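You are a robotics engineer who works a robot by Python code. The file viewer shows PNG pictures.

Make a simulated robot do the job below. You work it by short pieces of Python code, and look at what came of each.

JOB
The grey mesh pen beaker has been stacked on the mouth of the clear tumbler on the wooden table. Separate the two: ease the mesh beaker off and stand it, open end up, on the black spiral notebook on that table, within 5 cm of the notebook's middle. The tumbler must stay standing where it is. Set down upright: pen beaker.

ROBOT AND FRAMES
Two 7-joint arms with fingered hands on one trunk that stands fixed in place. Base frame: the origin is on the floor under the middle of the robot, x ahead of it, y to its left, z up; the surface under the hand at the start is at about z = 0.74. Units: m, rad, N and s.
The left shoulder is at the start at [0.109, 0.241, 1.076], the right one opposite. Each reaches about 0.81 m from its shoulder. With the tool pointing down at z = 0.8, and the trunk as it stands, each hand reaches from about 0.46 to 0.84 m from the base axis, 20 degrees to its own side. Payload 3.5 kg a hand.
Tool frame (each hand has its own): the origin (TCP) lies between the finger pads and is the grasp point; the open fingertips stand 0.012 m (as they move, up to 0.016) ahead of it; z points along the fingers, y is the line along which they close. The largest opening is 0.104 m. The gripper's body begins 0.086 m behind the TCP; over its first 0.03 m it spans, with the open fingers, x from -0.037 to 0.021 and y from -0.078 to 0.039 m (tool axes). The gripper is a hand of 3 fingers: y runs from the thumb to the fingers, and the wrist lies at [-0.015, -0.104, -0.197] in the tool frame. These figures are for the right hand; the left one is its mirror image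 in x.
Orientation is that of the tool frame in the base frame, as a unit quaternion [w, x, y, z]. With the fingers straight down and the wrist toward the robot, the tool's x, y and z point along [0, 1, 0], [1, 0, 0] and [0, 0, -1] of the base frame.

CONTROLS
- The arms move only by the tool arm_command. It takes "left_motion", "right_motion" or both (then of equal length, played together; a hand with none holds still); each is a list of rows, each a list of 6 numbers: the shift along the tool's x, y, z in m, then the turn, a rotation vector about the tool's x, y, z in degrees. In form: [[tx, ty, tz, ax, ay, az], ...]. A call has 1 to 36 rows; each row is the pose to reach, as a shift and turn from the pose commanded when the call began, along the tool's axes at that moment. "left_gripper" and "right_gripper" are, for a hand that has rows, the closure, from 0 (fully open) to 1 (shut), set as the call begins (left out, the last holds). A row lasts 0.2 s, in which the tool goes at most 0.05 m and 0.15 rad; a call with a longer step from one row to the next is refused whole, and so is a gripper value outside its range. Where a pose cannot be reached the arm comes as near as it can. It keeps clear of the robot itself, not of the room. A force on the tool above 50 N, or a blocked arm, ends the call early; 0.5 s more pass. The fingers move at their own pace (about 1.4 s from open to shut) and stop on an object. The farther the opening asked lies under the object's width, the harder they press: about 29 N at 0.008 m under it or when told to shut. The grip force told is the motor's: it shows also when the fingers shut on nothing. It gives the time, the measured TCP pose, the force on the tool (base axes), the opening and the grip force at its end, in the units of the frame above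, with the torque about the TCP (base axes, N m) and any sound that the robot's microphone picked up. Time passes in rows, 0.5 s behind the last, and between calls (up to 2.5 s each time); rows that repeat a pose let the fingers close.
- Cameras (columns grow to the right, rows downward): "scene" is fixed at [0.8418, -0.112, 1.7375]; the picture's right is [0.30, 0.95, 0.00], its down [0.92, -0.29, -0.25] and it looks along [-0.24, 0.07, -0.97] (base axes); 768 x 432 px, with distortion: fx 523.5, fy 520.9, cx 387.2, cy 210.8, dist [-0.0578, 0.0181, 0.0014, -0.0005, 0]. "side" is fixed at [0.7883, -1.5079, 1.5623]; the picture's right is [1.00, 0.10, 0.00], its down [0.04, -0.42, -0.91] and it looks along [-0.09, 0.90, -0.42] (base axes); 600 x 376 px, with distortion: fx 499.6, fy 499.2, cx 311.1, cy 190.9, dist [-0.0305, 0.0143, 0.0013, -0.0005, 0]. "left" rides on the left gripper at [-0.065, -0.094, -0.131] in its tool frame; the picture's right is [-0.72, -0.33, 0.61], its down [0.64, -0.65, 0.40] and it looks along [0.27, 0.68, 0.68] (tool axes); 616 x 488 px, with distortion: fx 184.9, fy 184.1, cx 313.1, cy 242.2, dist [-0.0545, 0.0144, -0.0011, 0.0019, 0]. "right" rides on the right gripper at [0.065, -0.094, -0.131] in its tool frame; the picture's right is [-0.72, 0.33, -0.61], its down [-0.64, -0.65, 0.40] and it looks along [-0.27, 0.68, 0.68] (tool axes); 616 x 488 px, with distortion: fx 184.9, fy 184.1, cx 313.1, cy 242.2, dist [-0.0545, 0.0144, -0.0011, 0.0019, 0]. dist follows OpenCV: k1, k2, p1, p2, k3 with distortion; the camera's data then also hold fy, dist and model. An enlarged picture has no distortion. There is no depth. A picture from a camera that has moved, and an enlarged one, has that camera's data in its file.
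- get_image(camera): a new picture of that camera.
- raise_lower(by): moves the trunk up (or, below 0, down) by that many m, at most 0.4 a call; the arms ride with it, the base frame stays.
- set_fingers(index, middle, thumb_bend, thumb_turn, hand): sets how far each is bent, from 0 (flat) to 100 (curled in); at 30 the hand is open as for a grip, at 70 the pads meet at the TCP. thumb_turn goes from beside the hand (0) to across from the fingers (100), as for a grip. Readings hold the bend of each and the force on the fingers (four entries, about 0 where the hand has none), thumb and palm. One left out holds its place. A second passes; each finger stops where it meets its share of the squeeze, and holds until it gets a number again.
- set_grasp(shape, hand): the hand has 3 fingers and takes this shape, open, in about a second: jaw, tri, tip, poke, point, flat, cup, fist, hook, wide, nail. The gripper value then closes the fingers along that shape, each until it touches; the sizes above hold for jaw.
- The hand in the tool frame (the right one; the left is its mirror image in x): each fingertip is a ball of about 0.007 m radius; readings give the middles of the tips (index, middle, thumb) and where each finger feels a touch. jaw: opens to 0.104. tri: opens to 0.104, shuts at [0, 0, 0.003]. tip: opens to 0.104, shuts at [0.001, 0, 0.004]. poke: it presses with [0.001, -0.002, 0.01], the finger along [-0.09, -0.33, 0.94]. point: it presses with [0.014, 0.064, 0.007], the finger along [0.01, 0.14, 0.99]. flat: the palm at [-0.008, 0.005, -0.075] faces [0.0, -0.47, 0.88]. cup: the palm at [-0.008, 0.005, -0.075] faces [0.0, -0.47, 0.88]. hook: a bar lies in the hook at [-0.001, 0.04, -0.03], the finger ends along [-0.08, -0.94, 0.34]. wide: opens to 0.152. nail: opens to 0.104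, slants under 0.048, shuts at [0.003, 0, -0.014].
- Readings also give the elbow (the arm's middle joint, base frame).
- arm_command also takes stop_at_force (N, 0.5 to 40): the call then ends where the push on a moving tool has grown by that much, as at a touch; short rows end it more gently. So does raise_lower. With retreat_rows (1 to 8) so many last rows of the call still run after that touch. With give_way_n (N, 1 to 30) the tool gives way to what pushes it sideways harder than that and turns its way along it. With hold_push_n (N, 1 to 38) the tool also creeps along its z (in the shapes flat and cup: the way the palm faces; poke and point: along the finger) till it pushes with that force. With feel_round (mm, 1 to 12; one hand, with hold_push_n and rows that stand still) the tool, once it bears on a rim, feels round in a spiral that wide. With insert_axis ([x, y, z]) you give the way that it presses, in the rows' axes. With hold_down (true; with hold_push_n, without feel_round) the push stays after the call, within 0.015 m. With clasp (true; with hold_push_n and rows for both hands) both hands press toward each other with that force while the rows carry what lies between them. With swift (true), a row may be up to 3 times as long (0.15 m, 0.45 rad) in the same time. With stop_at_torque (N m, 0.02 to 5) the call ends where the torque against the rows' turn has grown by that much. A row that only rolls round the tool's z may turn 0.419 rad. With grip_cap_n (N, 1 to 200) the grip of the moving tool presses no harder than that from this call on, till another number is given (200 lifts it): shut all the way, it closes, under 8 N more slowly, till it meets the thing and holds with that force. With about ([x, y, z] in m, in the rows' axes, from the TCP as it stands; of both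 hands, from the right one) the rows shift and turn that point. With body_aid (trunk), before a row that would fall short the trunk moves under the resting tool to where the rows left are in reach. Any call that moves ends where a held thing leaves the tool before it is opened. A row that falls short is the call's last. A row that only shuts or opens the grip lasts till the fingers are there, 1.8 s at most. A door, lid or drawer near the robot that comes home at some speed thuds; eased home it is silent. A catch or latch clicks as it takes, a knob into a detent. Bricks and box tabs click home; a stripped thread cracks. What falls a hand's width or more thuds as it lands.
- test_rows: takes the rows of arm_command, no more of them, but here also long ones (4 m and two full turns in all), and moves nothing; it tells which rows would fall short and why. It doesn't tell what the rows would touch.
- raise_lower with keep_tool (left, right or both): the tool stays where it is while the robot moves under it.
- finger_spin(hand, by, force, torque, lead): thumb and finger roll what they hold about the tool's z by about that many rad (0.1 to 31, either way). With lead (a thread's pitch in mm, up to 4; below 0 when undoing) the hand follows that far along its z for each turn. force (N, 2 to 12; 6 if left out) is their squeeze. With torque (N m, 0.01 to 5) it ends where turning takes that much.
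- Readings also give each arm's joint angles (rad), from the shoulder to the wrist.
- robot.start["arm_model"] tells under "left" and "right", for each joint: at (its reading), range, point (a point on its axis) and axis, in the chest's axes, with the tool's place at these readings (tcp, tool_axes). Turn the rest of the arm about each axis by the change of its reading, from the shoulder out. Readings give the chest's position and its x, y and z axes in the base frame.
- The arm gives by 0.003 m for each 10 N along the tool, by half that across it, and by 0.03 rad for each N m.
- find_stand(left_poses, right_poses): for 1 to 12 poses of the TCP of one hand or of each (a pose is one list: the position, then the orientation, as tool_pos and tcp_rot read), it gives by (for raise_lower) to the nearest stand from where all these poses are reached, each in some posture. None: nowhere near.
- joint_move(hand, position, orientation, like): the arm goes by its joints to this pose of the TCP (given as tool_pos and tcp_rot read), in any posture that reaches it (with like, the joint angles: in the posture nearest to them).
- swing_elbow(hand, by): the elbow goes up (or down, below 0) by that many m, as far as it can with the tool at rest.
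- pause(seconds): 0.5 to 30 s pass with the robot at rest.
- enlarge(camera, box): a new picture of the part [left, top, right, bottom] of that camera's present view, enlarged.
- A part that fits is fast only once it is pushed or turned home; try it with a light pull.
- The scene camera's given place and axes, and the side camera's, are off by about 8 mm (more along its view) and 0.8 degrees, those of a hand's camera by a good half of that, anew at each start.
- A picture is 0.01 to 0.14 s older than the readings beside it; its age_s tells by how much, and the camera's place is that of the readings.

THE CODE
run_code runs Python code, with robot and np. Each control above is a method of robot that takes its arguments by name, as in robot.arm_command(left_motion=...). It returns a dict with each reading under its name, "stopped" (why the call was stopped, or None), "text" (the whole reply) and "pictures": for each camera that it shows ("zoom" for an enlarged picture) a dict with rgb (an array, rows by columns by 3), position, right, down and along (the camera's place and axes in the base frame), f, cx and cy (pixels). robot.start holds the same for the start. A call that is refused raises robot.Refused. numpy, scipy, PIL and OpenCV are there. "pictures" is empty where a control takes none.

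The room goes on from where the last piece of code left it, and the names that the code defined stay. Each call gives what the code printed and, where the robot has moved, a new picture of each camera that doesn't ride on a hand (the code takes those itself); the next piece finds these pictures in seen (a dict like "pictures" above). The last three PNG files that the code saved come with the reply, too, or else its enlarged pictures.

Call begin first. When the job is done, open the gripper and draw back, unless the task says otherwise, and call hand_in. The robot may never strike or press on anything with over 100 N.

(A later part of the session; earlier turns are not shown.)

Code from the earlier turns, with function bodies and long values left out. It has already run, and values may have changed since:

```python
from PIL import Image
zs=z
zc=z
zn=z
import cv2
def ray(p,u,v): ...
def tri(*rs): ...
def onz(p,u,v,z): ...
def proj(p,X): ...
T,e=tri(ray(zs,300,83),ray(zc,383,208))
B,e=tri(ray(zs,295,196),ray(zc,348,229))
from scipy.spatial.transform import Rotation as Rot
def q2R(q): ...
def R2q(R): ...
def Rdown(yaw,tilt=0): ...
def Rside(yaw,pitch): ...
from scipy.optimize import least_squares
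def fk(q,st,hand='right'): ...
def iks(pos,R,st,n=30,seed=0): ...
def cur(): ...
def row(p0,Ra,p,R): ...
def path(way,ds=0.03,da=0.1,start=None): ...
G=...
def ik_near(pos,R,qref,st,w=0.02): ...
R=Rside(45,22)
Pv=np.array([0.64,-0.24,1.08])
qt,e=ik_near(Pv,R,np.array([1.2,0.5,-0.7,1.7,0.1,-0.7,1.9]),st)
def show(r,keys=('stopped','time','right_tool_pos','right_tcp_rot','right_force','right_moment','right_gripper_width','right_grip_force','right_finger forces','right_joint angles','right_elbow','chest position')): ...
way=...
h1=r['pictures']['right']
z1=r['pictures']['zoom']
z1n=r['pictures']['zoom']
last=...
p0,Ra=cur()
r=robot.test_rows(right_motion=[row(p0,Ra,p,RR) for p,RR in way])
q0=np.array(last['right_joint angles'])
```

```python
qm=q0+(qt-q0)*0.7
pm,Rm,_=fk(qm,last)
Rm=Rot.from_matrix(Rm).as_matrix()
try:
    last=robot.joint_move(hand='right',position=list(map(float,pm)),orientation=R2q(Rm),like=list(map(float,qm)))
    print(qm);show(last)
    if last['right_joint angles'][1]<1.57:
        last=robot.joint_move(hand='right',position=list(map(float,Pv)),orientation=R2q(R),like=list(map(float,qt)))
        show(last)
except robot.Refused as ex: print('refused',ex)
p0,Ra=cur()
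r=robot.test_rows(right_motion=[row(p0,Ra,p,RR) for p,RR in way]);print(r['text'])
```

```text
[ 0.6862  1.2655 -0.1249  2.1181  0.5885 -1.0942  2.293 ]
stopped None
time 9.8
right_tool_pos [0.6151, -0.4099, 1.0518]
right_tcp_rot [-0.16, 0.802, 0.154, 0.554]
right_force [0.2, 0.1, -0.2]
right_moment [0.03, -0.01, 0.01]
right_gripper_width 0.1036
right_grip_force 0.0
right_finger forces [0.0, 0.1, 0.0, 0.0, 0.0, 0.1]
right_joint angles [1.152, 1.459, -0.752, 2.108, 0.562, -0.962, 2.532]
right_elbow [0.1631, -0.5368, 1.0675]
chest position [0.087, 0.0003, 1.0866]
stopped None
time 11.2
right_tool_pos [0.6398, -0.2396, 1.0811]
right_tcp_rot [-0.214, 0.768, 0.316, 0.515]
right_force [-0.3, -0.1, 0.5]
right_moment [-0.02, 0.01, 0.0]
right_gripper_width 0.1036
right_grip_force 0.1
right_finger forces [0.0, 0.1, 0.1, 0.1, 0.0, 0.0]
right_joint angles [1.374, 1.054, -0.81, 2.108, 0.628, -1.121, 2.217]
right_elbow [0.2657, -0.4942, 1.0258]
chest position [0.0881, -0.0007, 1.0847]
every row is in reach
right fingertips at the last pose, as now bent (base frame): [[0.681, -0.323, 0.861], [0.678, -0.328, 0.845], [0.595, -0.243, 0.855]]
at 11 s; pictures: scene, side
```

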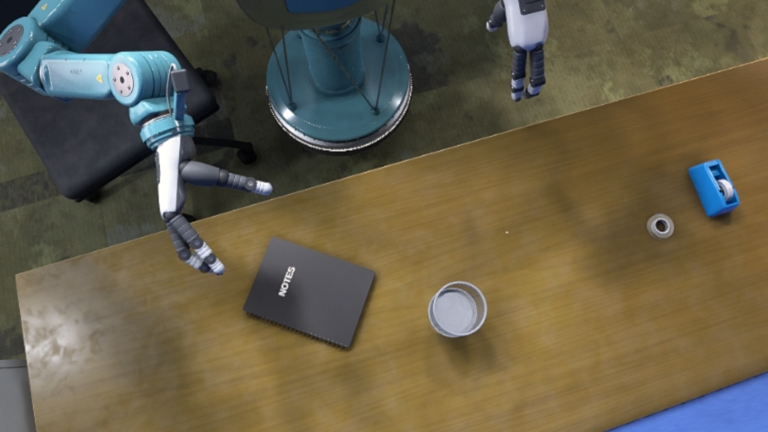

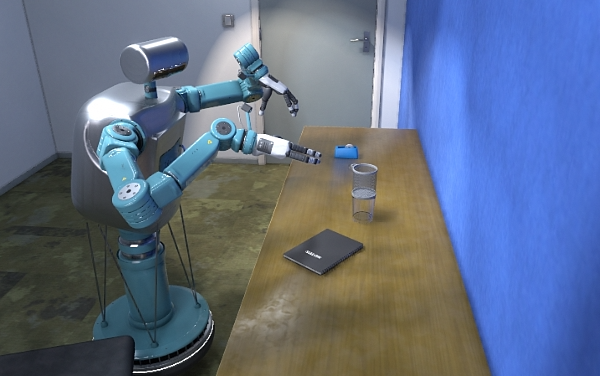

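```python
def go(way,ds=0.025,da=0.08,hold=1,**kw):
    global last
    rows=path(way,ds,da); rows+= [rows[-1]]*hold
    last=robot.arm_command(right_motion=rows,**kw); return last
def zoomat(cam,pts,m=10):
    p=robot.get_image(camera=cam)['pictures'][cam]
    uv=proj(p,pts);H,W=p['rgb'].shape[:2]
    box=[int(max(0,uv[:,0].min()-m)),int(max(0,uv[:,1].min()-m)),int(min(W,uv[:,0].max()+m)),int(min(H,uv[:,1].max()+m))]
    return robot.enlarge(camera=cam,box=box)['pictures']['zoom']
def circ(c,r,n=60):
    a=np.linspace(0,2*np.pi,n,endpoint=False);return np.array(c)+r*np.stack([np.cos(a),np.sin(a),0*a],1)
stack=np.r_[circ([0.818,0.009,0.94],0.045),circ([0.818,0.009,0.74],0.04)]
go([([0.76,-0.16,1.02],R)]);show(last)
z2=zoomat('right',stack);Image.fromarray(z2['rgb']).save('a.png')
go([([0.72,-0.09,0.95],R)]);show(last)
z3=zoomat('right',stack);Image.fromarray(z3['rgb']).save('b.png')
```

```text
stopped None
time 13.1
right_tool_pos [0.7593, -0.1614, 1.0189]
right_tcp_rot [-0.213, 0.765, 0.319, 0.518]
right_force [-0.1, 0.3, -0.3]
right_moment [0.0, -0.01, 0.02]
right_gripper_width 0.1036
right_grip_force 0.0
right_finger forces [0.1, 0.0, 0.0, 0.0, 0.0, 0.1]
right_joint angles [1.391, 0.607, -0.941, 1.597, 0.349, -0.96, 2.164]
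right_elbow [0.3488, -0.394, 0.9889]
chest position [0.0877, -0.0008, 1.0849]
stopped None
time 14.7
right_tool_pos [0.7189, -0.0894, 0.9524]
right_tcp_rot [-0.213, 0.765, 0.318, 0.518]
right_force [0.3, 0.2, 0.5]
right_moment [-0.02, 0.03, 0.03]
right_gripper_width 0.1036
right_grip_force 0.1
right_finger forces [0.1, 0.0, 0.1, 0.0, 0.0, 0.1]
right_joint angles [1.241, 0.501, -1.018, 1.726, 0.066, -1.075, 2.363]
right_elbow [0.3471, -0.3633, 0.9426]
chest position [0.0877, 0.0011, 1.0862]
at 15 s; pictures: scene, side, a.png, b.png
```

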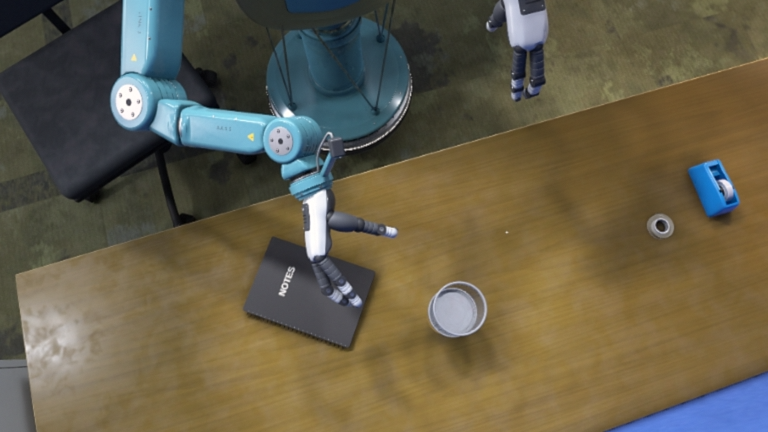

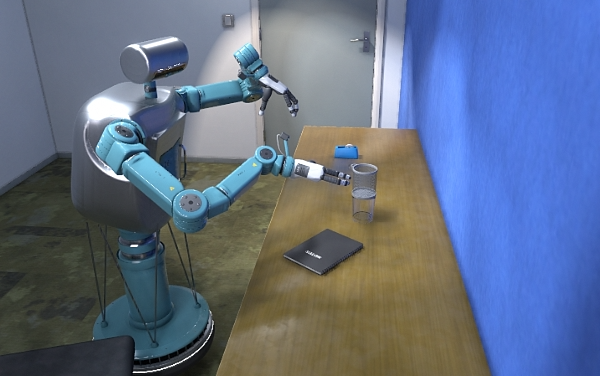

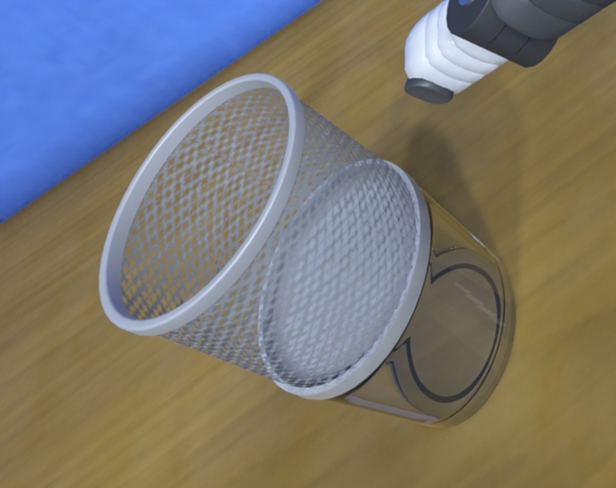

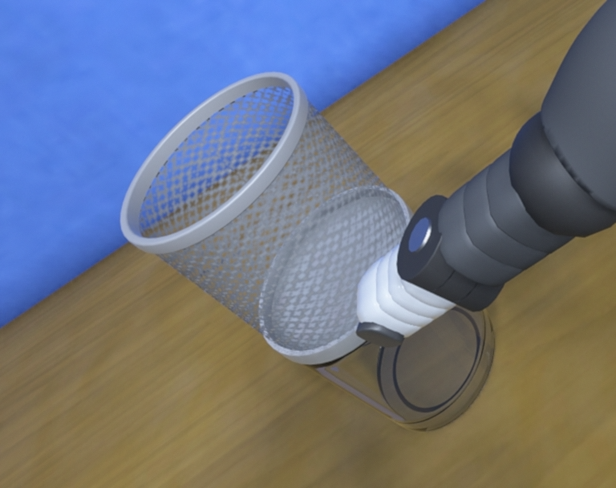

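```python
# hand-picked outer top-edge points (far half + ends) of the top rim
tp={'z1':[(97,262),(104,225),(131,171),(175,119),(215,89),(246,80),(268,87)],
    'z2':[(100,285),(107,240),(135,178),(175,123),(220,85),(252,73),(280,80)],
    'z3':[(121,218),(131,185),(166,138),(215,96),(250,77),(275,72),(293,79)],
    'zc':[(383,79),(512,208),(383,339),(255,208),(474,117),(474,300),(292,300),(292,117)],
    'zs':[(245,82),(300,61),(355,84),(270,64),(335,67)]}
bp={'z1':[(413,225),(403,275),(378,323),(335,364),(295,379)],
    'z2':[(431,235),(423,290),(398,345),(360,386),(320,400)],
    'z3':[(310,365),(340,357),(280,356)],
    'zs':[(243,203),(265,216),(296,221),(330,217),(347,206)]}
Z={'z1':z1,'z2':z2,'z3':z3,'zc':zc,'zs':zs}
def res(c,r,pts,keys):
    o=[]
    for k in keys:
        uv=proj(Z[k],circ(c,r,1500))
        for p in pts[k]: o.append(np.linalg.norm(uv-p,axis=1).min()/Z[k]['f']*np.linalg.norm(np.array(c)-Z[k]['position']))
    return np.array(o)*1000
def res2(c,r,pts,keys):
    o=[]
    for k in keys:
        for p in pts[k]:
            X=onz(Z[k],*p,c[2]);o_,d=ray(Z[k],*p);n=(X-c)/np.linalg.norm(X-c)
            t=np.cross([0,0,1],n);m=np.cross(d,t);m/=np.linalg.norm(m)
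            o.append((np.linalg.norm(X-c)-r)*abs(m@n))
    return np.array(o)*1000
for keys in (['z1','z2','z3'],['z2','z3','zc'],['z1','z2','z3','zc','zs']):
    s=least_squares(lambda x:res2(x[:3],x[3],tp,keys),[0.818,0.009,0.935,0.0405]);print(keys,s.x,np.sqrt(np.mean(s.fun**2)))
for k in ['z1','z2','z3','zc']:
    s=least_squares(lambda x:res2(x[:3],0.041,tp,[k]),[0.818,0.009,0.935]);print(k,s.x,np.sqrt(np.mean(s.fun**2)))
for keys in (['z1','z2','z3'],):
    s=least_squares(lambda x:res2(x[:3],0.041,bp,keys),[0.818,0.009,0.835]);print('bottom',keys,s.x,np.sqrt(np.mean(s.fun**2)))
c1=[(117,64),(66,370),(542,445),(471,54)]; c0=[(507,396),(587,157),(270,50),(176,280)]
N=np.array([tri(ray(z1n,*a),ray(zn,*b))[0] for a,b in zip(c1,c0)]);print(N,N.mean(0))
print(np.mean([onz(z1n,*a,0.755) for a in c1],0))
# fingertips vs. the fixed cameras
p0,Ra=cur();tips=p0+np.array(last['right_fingertips'])@Ra.T
zt=zoomat('scene',np.r_[tips,stack],m=10);im=zt['rgb'].copy()
for u in proj(zt,tips): cv2.circle(im,tuple(int(round(a)) for a in u),3,(255,0,0),-1)
Image.fromarray(im).save('a.png')
zt2=zoomat('side',np.r_[tips,stack],m=10);im=zt2['rgb'].copy()
for u in proj(zt2,tips): cv2.circle(im,tuple(int(round(a)) for a in u),2,(255,0,0),-1)
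Image.fromarray(im).save('b.png')
zt3=zoomat('right',tips,m=25);im=zt3['rgb'].copy()
for u in proj(zt3,tips): cv2.circle(im,tuple(int(round(a)) for a in u),2,(255,0,0),-1)
Image.fromarray(im).save('c.png')
```

```text
['z1', 'z2', 'z3'] [0.8235 0.0187 0.9269 0.0409] 0.31686108514408046
['z2', 'z3', 'zc'] [0.821  0.0138 0.929  0.0406] 2.0437516878532183
['z1', 'z2', 'z3', 'zc', 'zs'] [0.8182 0.0134 0.9328 0.0402] 3.0836209767061638
z1 [0.8216 0.0175 0.9284] 0.1380876311788223
z2 [0.825  0.0195 0.9254] 0.14805864981357594
z3 [0.8232 0.0189 0.9271] 0.1689070529314588
zc [0.8222 0.011  0.9273] 0.5103157654931456
bottom ['z1', 'z2', 'z3'] [0.8212 0.0174 0.8328] 0.5622140328064051
[[ 0.8247 -0.1747  0.7529]
 [ 0.7032 -0.0888  0.7583]
 [ 0.5822 -0.2559  0.762 ]
 [ 0.7016 -0.3441  0.7545]] [ 0.7029 -0.2159  0.7569]
[ 0.7019 -0.2114  0.755 ]
at 15 s; pictures: a.png, b.png, c.png
```

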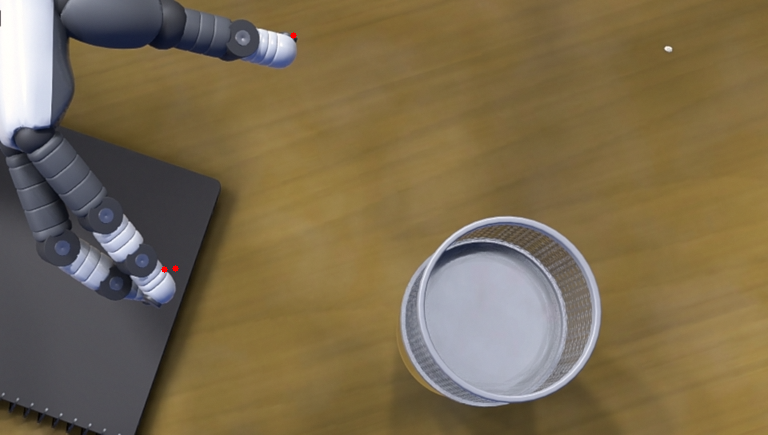

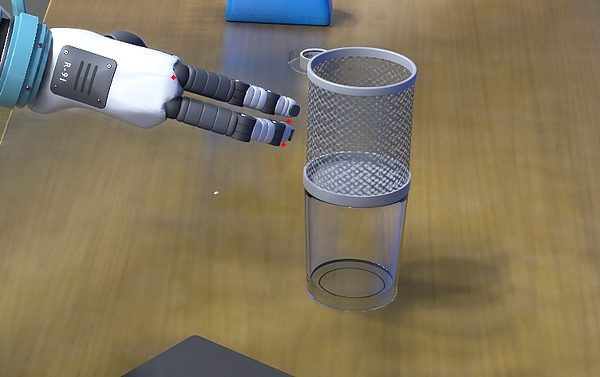

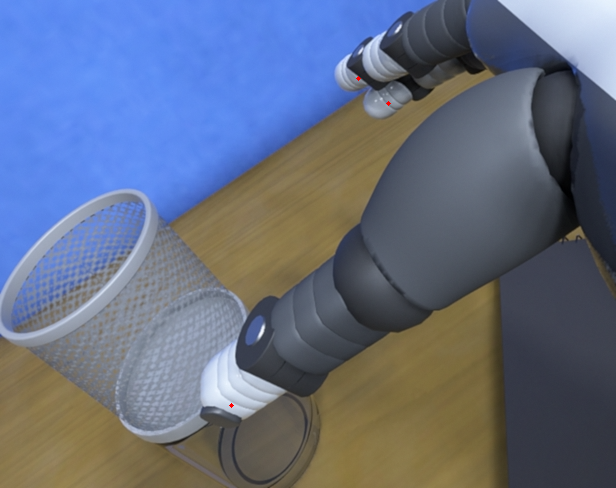

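```python
C=np.array([0.819,0.0185,0.895])
go([(C-0.085*R[:,2],R),(C-0.05*R[:,2],R)],ds=0.012,stop_at_force=4);show(last)
stack=np.r_[circ([0.82,0.018,0.93],0.045),circ([0.82,0.018,0.74],0.04)]
def look(hand=True):
    global zt,zt2,zt3
    p0,Ra=cur();tips=p0+np.array(last['right_fingertips'])@Ra.T
    zt=zoomat('scene',np.r_[tips,stack],m=14);Image.fromarray(zt['rgb']).save('a.png')
    zt2=zoomat('side',np.r_[tips,stack],m=10);Image.fromarray(zt2['rgb']).save('b.png')
    zt3=zoomat('right',np.r_[tips,stack],m=15);Image.fromarray(zt3['rgb']).save('c.png')
    print('tips',tips,'\nscene',proj(zt,tips),'\nhand',proj(zt3,tips))
look()
```

```text
stopped None
time 19.6
right_tool_pos [0.7874, -0.014, 0.9125]
right_tcp_rot [-0.216, 0.766, 0.318, 0.515]
right_force [0.1, 0.0, -0.1]
right_moment [0.0, -0.01, -0.01]
right_gripper_width 0.1036
right_grip_force 0.0
right_finger forces [0.0, 0.1, 0.0, 0.0, 0.0, 0.0]
right_joint angles [1.309, 0.161, -1.058, 1.18, -0.059, -0.859, 2.396]
right_elbow [0.3766, -0.2634, 0.9483]
chest position [0.0875, 0.001, 1.0866]
tips [[ 0.8319 -0.0515  0.9163]
 [ 0.8293 -0.0565  0.9008]
 [ 0.7468  0.0291  0.912 ]] 
scene [[247.671  341.3418]
 [230.1436 339.9434]
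 [376.0495  61.3536]] 
hand [[389.434   42.8792]
 [415.8986  65.6073]
 [278.1582 332.2919]]
at 20 s; pictures: scene, side, a.png, b.png, c.png
```

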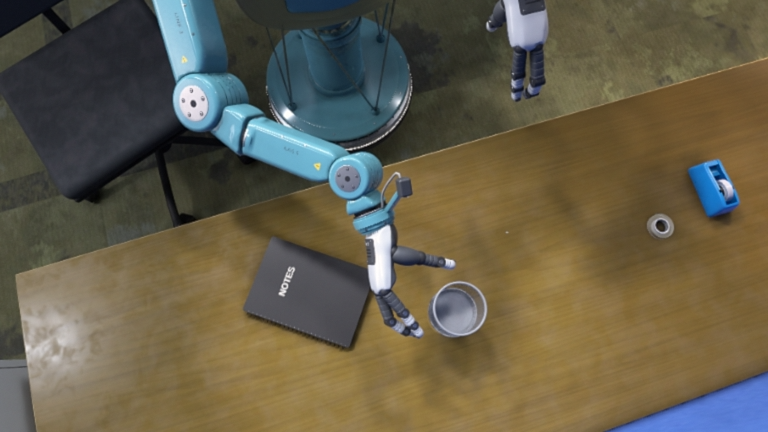

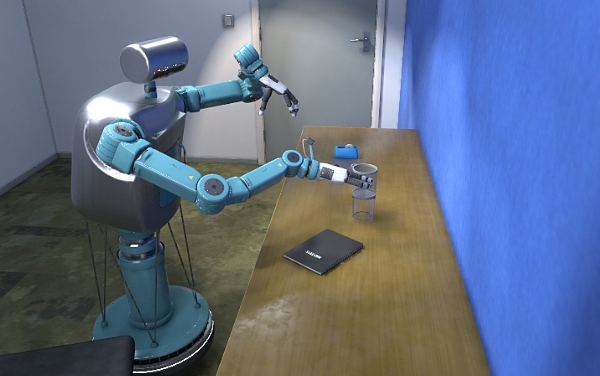

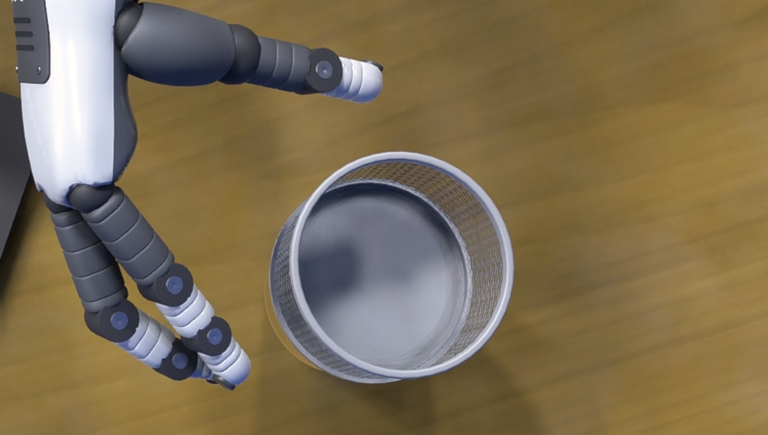

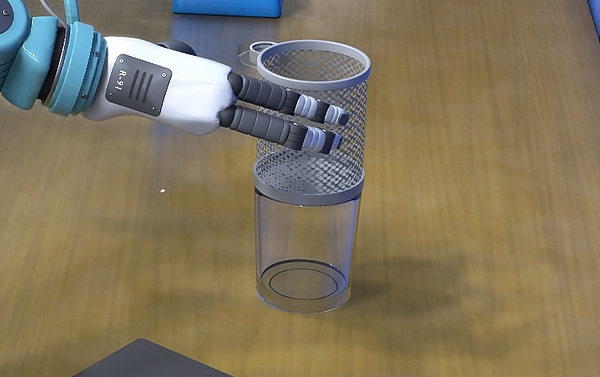

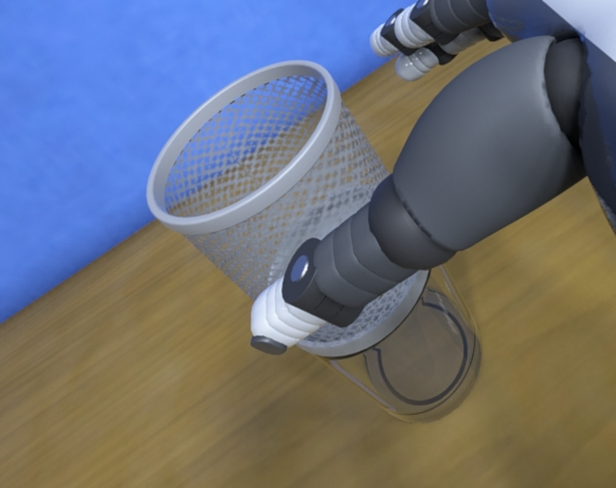

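```python
p0,Ra=cur();tips=p0+np.array(last['right_fingertips'])@Ra.T
a=onz(zt,233,367,tips[0,2]);b=onz(zt,364,82,tips[2,2])
off=((tips[0]-a)+(tips[2]-b))/2;print(tips[0]-a,tips[2]-b)
ct=onz(zt,402,265,0.928)+off;cb=onz(zt,371,284,0.838)+off;print(ct,cb)
print('in tool',Ra.T@(np.r_[ct[:2],0.895]-p0),Ra.T@(C-p0))
Z['z4']=zt3;tp['z4']=[(147,195),(160,160),(200,112),(250,76),(295,61),(320,66)]
s=least_squares(lambda x:res2(x[:3],0.041,tp,['z4']),[0.818,0.009,0.935]);print(s.x,Ra.T@(np.r_[s.x[:2],0.895]-p0))
```

```text
[-0.0071  0.008   0.    ] [-0.0061  0.007   0.    ]
[0.8163 0.0182 0.928 ] [0.8176 0.0172 0.838 ]
in tool [ 0.     -0.0021  0.0466] [ 0.0008 -0.0004  0.0486]
[0.8197 0.0177 0.9265] [0.0008 0.0007 0.0485]
at 20 s; pictures: none, as the robot has not moved
```

```python
C=np.array([0.818,0.018,0.895])
hz=np.array([np.cos(np.pi/4),np.sin(np.pi/4),0])
go([(C+0.001*hz,R)],ds=0.005,stop_at_force=3,hold=2);show(last)
look()
```

```text
stopped None
time 22.1
right_tool_pos [0.8182, 0.021, 0.8948]
right_tcp_rot [-0.215, 0.767, 0.317, 0.515]
right_force [0.2, 0.2, -0.1]
right_moment [-0.02, -0.01, 0.0]
right_gripper_width 0.1036
right_grip_force 0.0
right_finger forces [0.1, 0.1, 0.0, 0.0, 0.0, 0.0]
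right_joint angles [1.388, -0.037, -1.087, 0.784, -0.122, -0.675, 2.471]
right_elbow [0.3845, -0.2045, 0.9692]
chest position [0.0875, 0.0009, 1.0865]
tips [[ 0.8626 -0.0166  0.8986]
 [ 0.8599 -0.0216  0.8831]
 [ 0.7777  0.0642  0.8943]] 
scene [[332.8    371.3305]
 [311.4262 368.6537]
 [469.1593  64.7265]] 
hand [[316.3511  86.5903]
 [340.1281 106.8183]
 [213.6873 348.2854]]
at 22 s; pictures: scene, side, a.png, b.png, c.png
```

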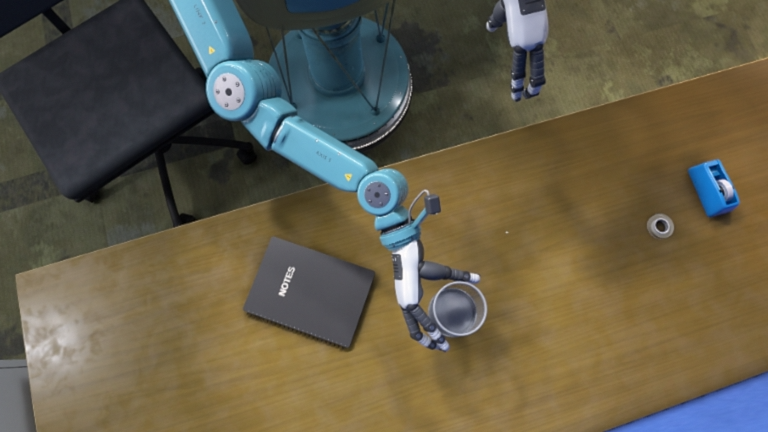

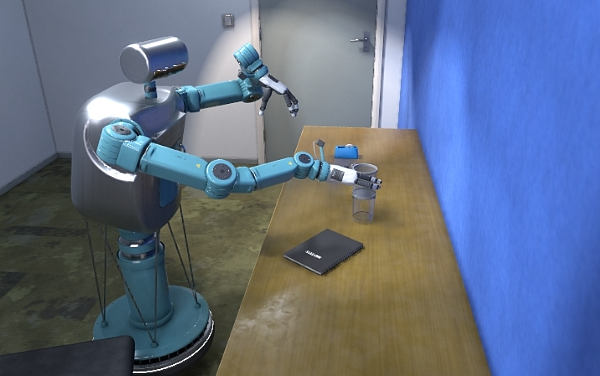

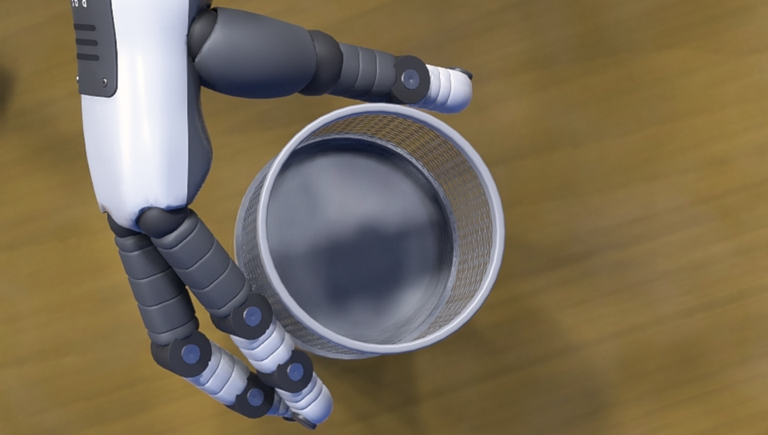

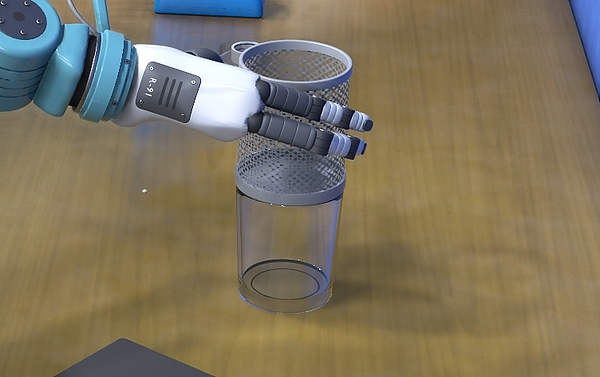

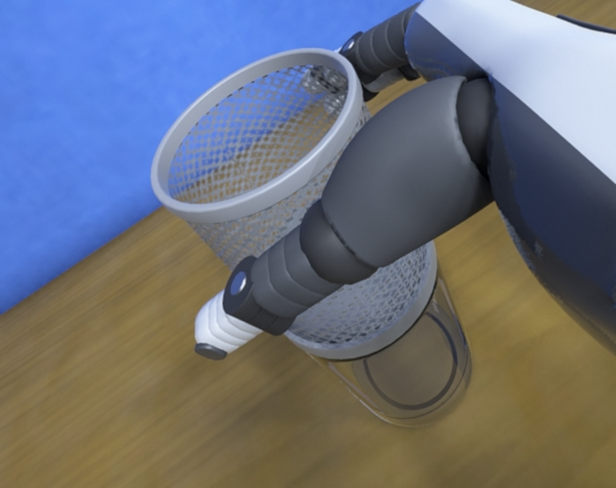

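```python
last=robot.arm_command(right_motion=[[0,0,0,0,0,0]]*10,right_gripper=1.0,grip_cap_n=6)
print('\n'.join(l for l in last['text'].split('\n') if not l.startswith('left')))
look()
```

```text
time: 25.6
right_tool_pos: [0.8181, 0.021, 0.8946]
right_tcp_rot: [-0.216, 0.767, 0.318, 0.514]
right_force: [-0.5, -0.2, 0.1]
right_mean force: [0.18, -0.01, 0.19]
right_moment: [-0.01, 0.05, -0.01]
right_gripper_width: 0.0752
right_grip_force: 5.8
right_shape: jaw
right_bend: [42.0, 41.0, 41.0, 99.0]
right_finger forces: [3.9, 2.2, 0.1, 0.0, 5.8, 0.0]
right_fingertips: [[0.0055, 0.0424, 0.0034], [-0.0112, 0.0442, 0.0037], [0.0004, -0.0451, 0.0039]]
right_touch: [[0.0061, 0.0387, 0.0008], [-0.0106, 0.038, 0.0031], [0.0, -0.0394, 0.0009]]
right_joint angles: [1.386, -0.037, -1.087, 0.784, -0.12, -0.675, 2.471]
right_elbow: [0.3867, -0.2055, 0.9688]
right joints allow a turn about the tool's z of: [0.698, -0.698]
trunk travel left (down, up): [-0.18, 0.574]
chest position: [0.0876, 0.001, 1.0865]
chest axes: [[0.9701, 0.0, -0.2426], [0.0, 1.0, 0.0], [0.2426, 0.0, 0.9701]]
tips [[ 0.8519 -0.0052  0.8982]
 [ 0.8489 -0.0107  0.8826]
 [ 0.7887  0.0554  0.8937]] 
scene [[352.0208 343.0427]
 [327.0946 340.4271]
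 [460.9077  99.6415]] 
hand [[305.213  109.1771]
 [331.7506 129.5895]
 [230.5873 302.6768]]
at 26 s; pictures: scene, side, a.png, b.png, c.png
```

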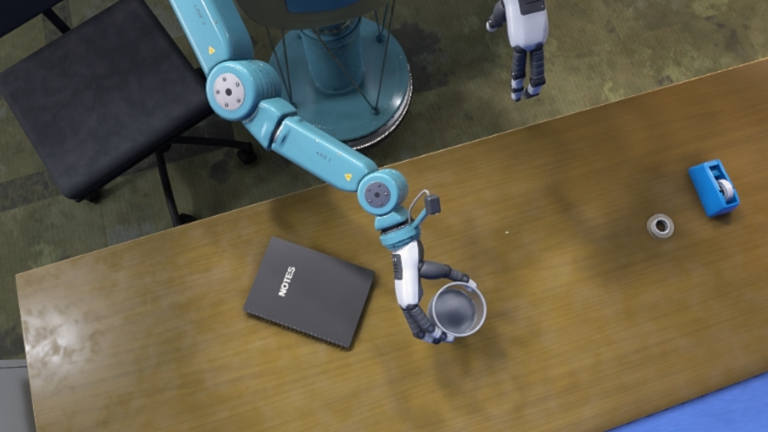

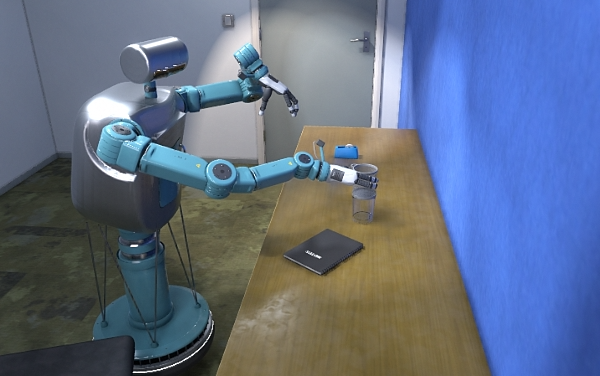

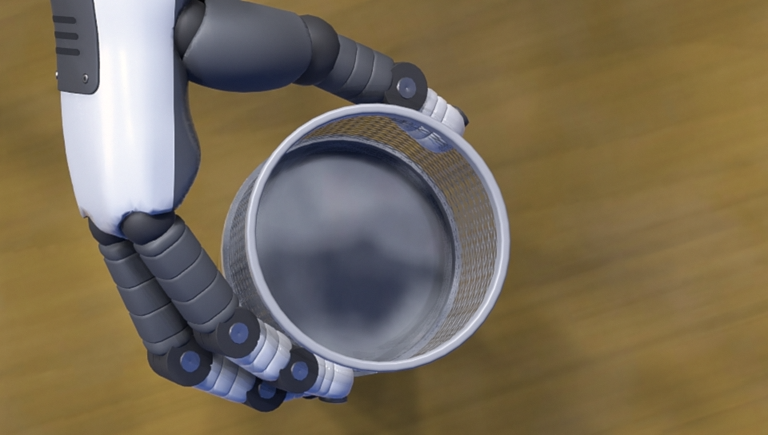

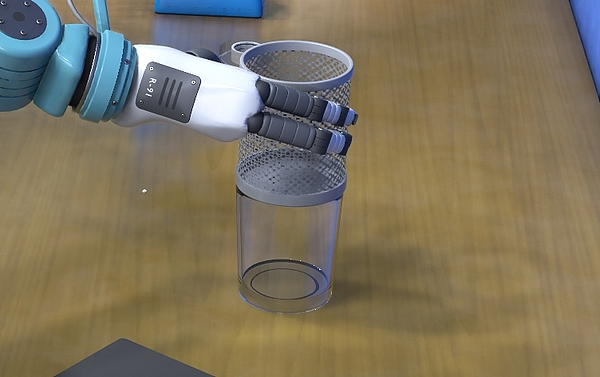

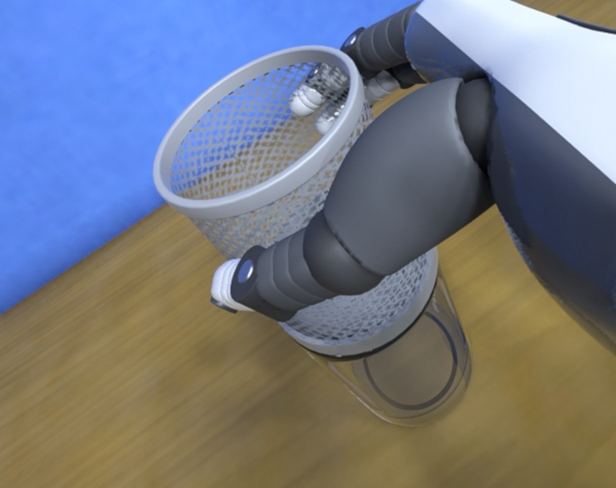

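```python
def shift(d,n,hold=3,**kw):
    global last
    p0,Ra=cur();v=Ra.T@np.array(d,float)
    rows=[list(map(float,v*i/n))+[0,0,0] for i in range(1,n+1)];rows+=[rows[-1]]*hold
    last=robot.arm_command(right_motion=rows,**kw);return last
def rep(): print('\n'.join(l for l in last['text'].split('\n') if not l.startswith(('left','chest axes','trunk'))))
last=robot.arm_command(right_motion=[[0,0,0,0,0,0]]*4,right_gripper=1.0,grip_cap_n=10)
print(last['right_mean force'],last['right_grip_force'])
shift([0,0,0.012],8,hold=5);rep()
look()
```

```text
[0.09, 0.0, 0.26] 10.1
time: 29.1
right_tool_pos: [0.8186, 0.0199, 0.9076]
right_tcp_rot: [-0.216, 0.767, 0.318, 0.514]
right_force: [0.2, -1.1, -1.2]
right_mean force: [0.17, 0.19, -1.09]
right_moment: [0.02, 0.01, 0.0]
right_gripper_width: 0.073
right_grip_force: 9.8
right_shape: jaw
right_bend: [43.0, 42.0, 42.0, 99.0]
right_finger forces: [6.6, 3.0, 0.0, 0.1, 9.5, 0.0]
right_fingertips: [[0.0066, 0.0415, 0.0037], [-0.0112, 0.0442, 0.0037], [0.0004, -0.0451, 0.0039]]
right_touch: [[0.0063, 0.0383, 0.0018], [-0.0109, 0.0389, 0.003], [-0.0001, -0.04, -0.0006]]
right_joint angles: [1.429, -0.016, -1.148, 0.815, -0.056, -0.707, 2.485]
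right_elbow: [0.39, -0.2107, 0.9752]
right joints allow a turn about the tool's z of: [0.698, -0.698]
chest position: [0.0884, -0.0, 1.0865]
tips [[ 0.8522 -0.0051  0.9121]
 [ 0.8494 -0.0118  0.8956]
 [ 0.7892  0.0543  0.9067]] 
scene [[357.9442 342.9147]
 [329.0092 341.8566]
 [464.8656  97.3435]] 
hand [[289.3009  85.3046]
 [319.5425 106.5757]
 [215.8691 284.8492]]
at 29 s; pictures: scene, side, a.png, b.png, c.png
```

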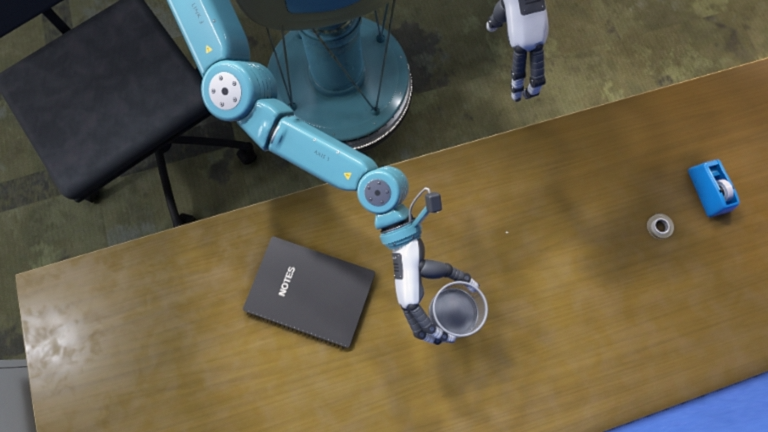

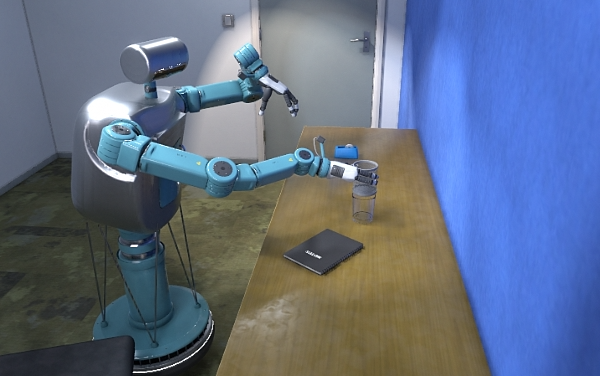

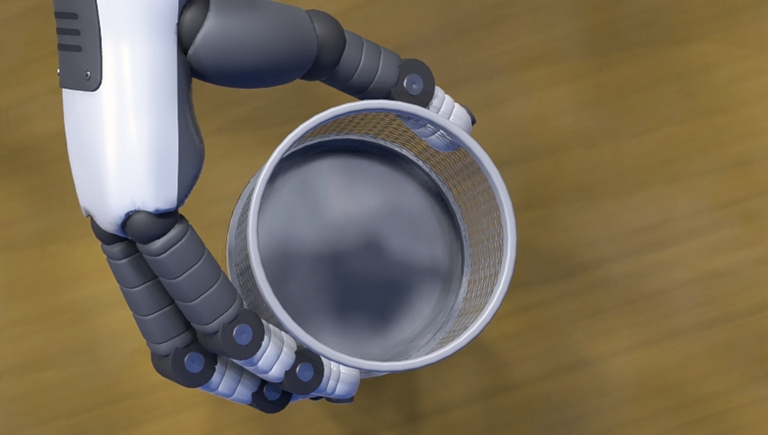

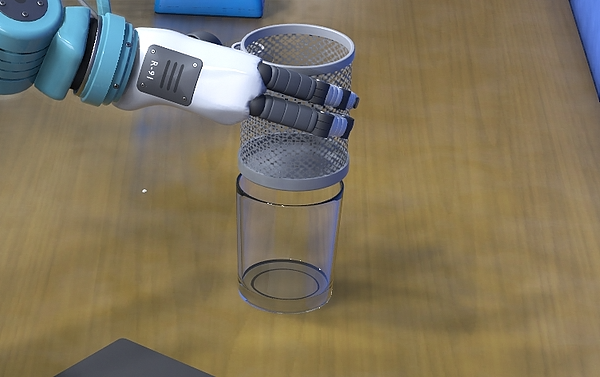

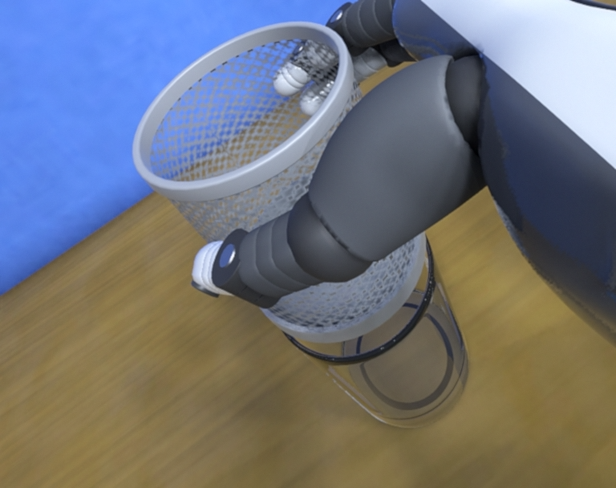

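```python
shift([0,0,0.04],6,hold=1)
p0,Ra=cur();print(p0,last['stopped'])
NB=np.array([0.699,-0.213])
shift([NB[0]-p0[0],NB[1]-p0[1],0],20,hold=1);p0,Ra=cur();print(p0,last['stopped'])
shift([NB[0]-p0[0],NB[1]-p0[1],0.845-p0[2]],10,hold=4);rep()
stack=np.r_[circ([*NB,0.89],0.045),circ([*NB,0.75],0.09)]
look()
```

```text
[0.8198 0.0188 0.9466] None
[ 0.7225 -0.1652  0.9455] stopped in row 18 (right hand): the held thing left the tool; the commanded pose is now the measured one
time: 38.1
right_tool_pos: [0.701, -0.2107, 0.8663]
right_tcp_rot: [-0.213, 0.755, 0.322, 0.53]
right_force: [4.8, 4.7, 32.4]
right_mean force: [5.34, 4.86, 31.56]
right_moment: [-0.04, -0.29, 0.02]
right_gripper_width: 0.0001
right_grip_force: 9.8
right_shape: jaw
right_bend: [70.0, 71.0, 70.0, 100.0]
right_finger forces: [0.0, 33.9, 0.0, 0.0, 0.0, 0.1]
right_fingertips: [[0.0062, 0.0039, 0.004], [-0.0102, 0.0027, 0.0018], [-0.0004, -0.0042, 0.0022]]
right_touch: [-, [-0.0128, 0.0066, 0.0075], -]
right_joint angles: [1.002, 0.819, -0.995, 1.724, -0.08, -0.682, 2.552]
right_elbow: [0.2703, -0.4412, 0.9303]
right joints allow a turn about the tool's z of: [2.443, -0.524]
chest position: [0.0852, 0.0009, 1.0862]
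tips [[ 0.7079 -0.2092  0.8708]
 [ 0.7018 -0.2141  0.8562]
 [ 0.6994 -0.2064  0.8651]] 
scene [[363.7241 202.3154]
 [355.169  196.7348]
 [366.4479 185.0205]] 
hand [[221.332  115.2695]
 [246.8059 135.0967]
 [227.4041 135.0369]]
at 38 s; pictures: scene, side, a.png, b.png, c.png
```

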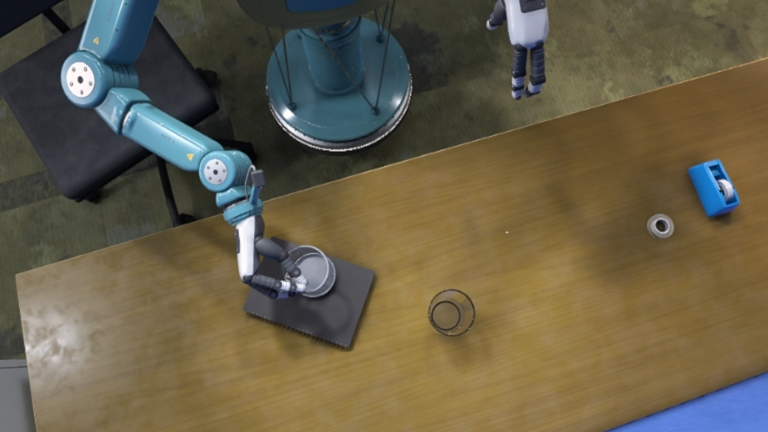

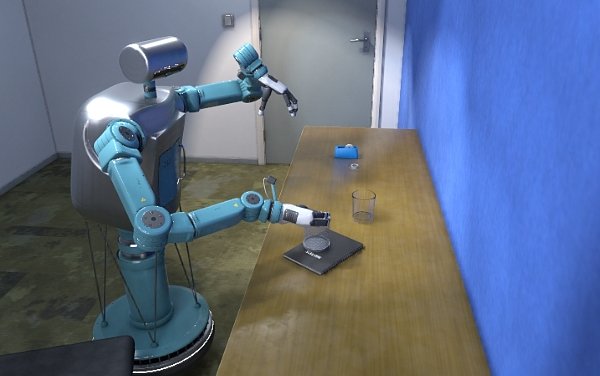

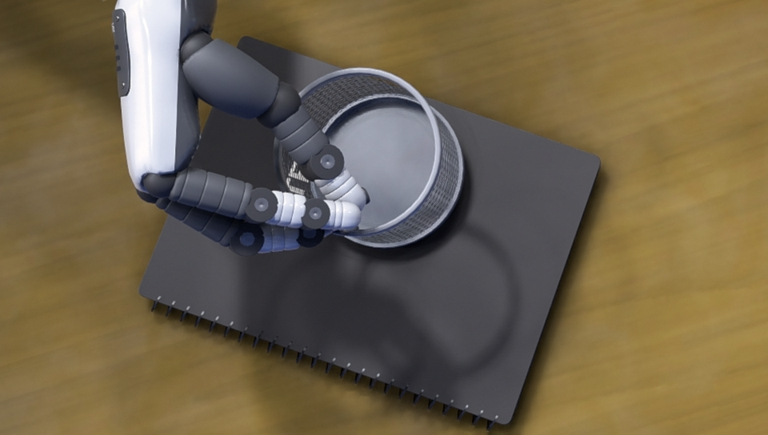

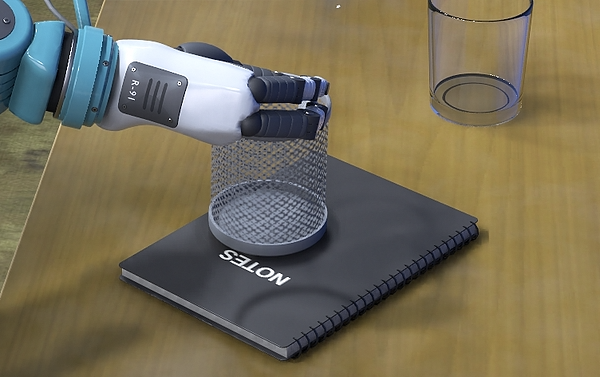

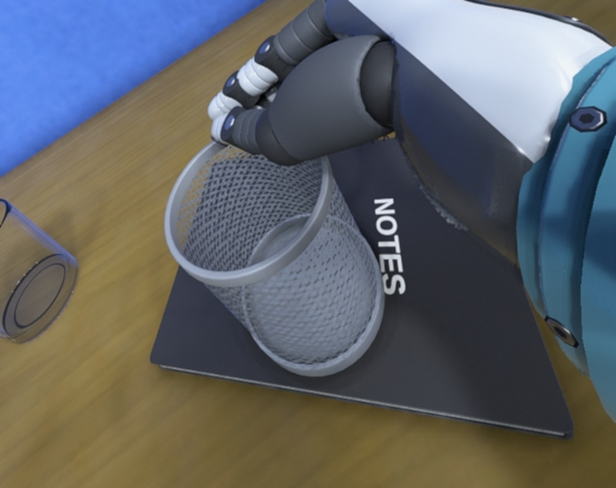

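```python
print(last['stopped'])
shift([0,0,0.07],20,hold=3);rep()
look()
```

```text
None
time: 42.7
right_tool_pos: [0.701, -0.2143, 0.9157]
right_tcp_rot: [-0.216, 0.766, 0.318, 0.515]
right_force: [0.2, 0.6, 0.4]
right_mean force: [-0.13, 0.18, 0.07]
right_moment: [-0.03, -0.02, -0.01]
right_gripper_width: 0.0001
right_grip_force: 10.1
right_shape: jaw
right_bend: [70.0, 71.0, 70.0, 100.0]
right_finger forces: [0.0, 0.1, 0.2, 0.0, 0.0, 0.1]
right_fingertips: [[0.0062, 0.0039, 0.004], [-0.0111, 0.0032, 0.0028], [-0.0004, -0.0042, 0.0022]]
right_joint angles: [1.136, 0.871, -1.012, 1.817, 0.143, -0.805, 2.431]
right_elbow: [0.2811, -0.456, 0.9604]
right joints allow a turn about the tool's z of: [2.443, -6.109]
chest position: [0.0879, 0.0007, 1.0863]
tips [[ 0.708  -0.2128  0.9199]
 [ 0.7021 -0.2176  0.9044]
 [ 0.6993 -0.21    0.9145]] 
scene [[339.8167 192.5739]
 [331.6819 187.5102]
 [342.6988 173.854 ]] 
hand [[184.2885  52.5161]
 [213.5834  76.0126]
 [191.2337  74.8284]]
at 43 s; pictures: scene, side, a.png, b.png, c.png
```

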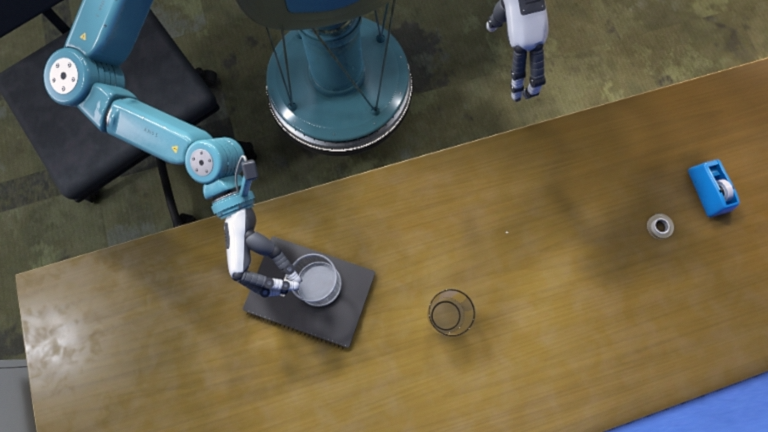

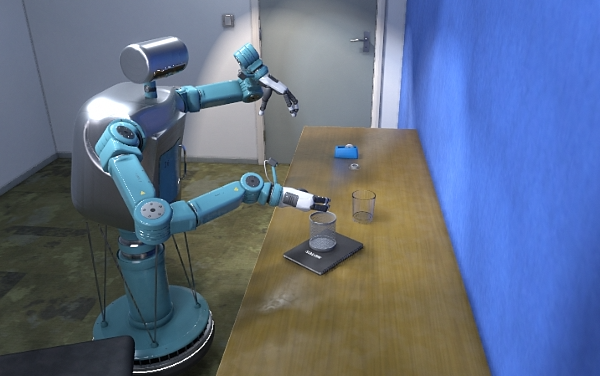

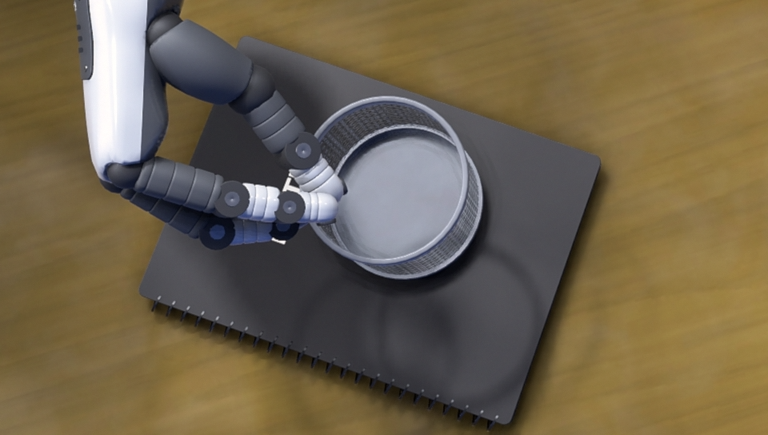

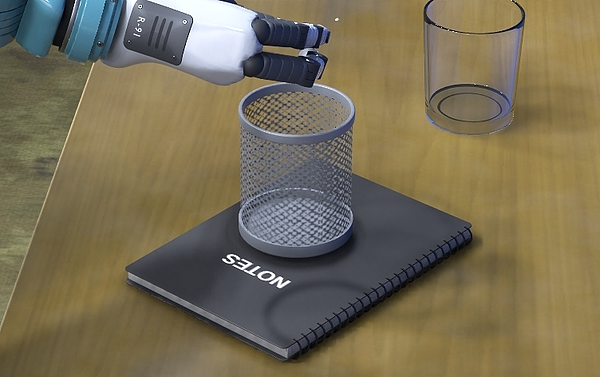

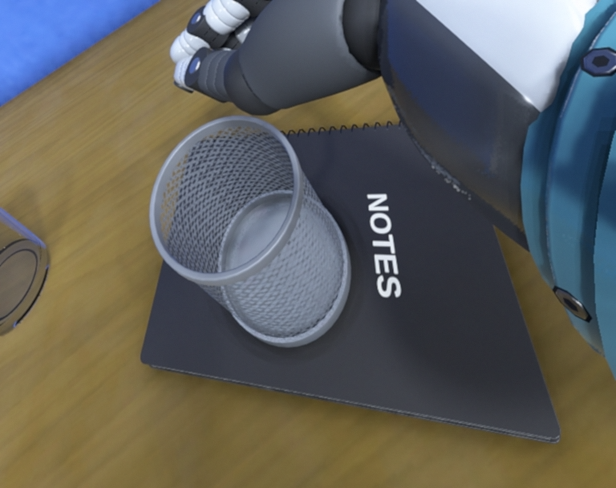

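```python
last=robot.arm_command(right_motion=[[0,0,0,0,0,0]]*8,right_gripper=0.0)
print(last['stopped'],last['right_gripper_width'])
go([([0.61,-0.275,0.915],R)],ds=0.02,hold=3);show(last)
stack=np.r_[circ([0.685,-0.195,0.85],0.05),circ([0.685,-0.195,0.75],0.05)]
look()
z5=zt3;zc5=zt
```

```text
None 0.1038
stopped None
time 47.2
right_tool_pos [0.6081, -0.2741, 0.9141]
right_tcp_rot [-0.215, 0.767, 0.317, 0.515]
right_force [-0.7, -0.1, 0.5]
right_moment [0.04, 0.02, 0.01]
right_gripper_width 0.1038
right_grip_force 0.2
right_finger forces [0.1, 0.0, 0.1, 0.0, 0.0, 0.0]
right_joint angles [0.902, 1.243, -0.92, 2.15, 0.059, -0.752, 2.635]
right_elbow [0.1928, -0.5188, 0.999]
chest position [0.0877, 0.0007, 1.0867]
tips [[ 0.653  -0.3124  0.9184]
 [ 0.6496 -0.3165  0.9022]
 [ 0.5678 -0.2327  0.9136]] 
scene [[191.6126 261.7614]
 [191.4337 262.6081]
 [314.0512  49.4458]] 
hand [[420.4082  42.9875]
 [447.2119  69.2253]
 [310.7454 336.2346]]
at 47 s; pictures: scene, side, a.png, b.png, c.png
```

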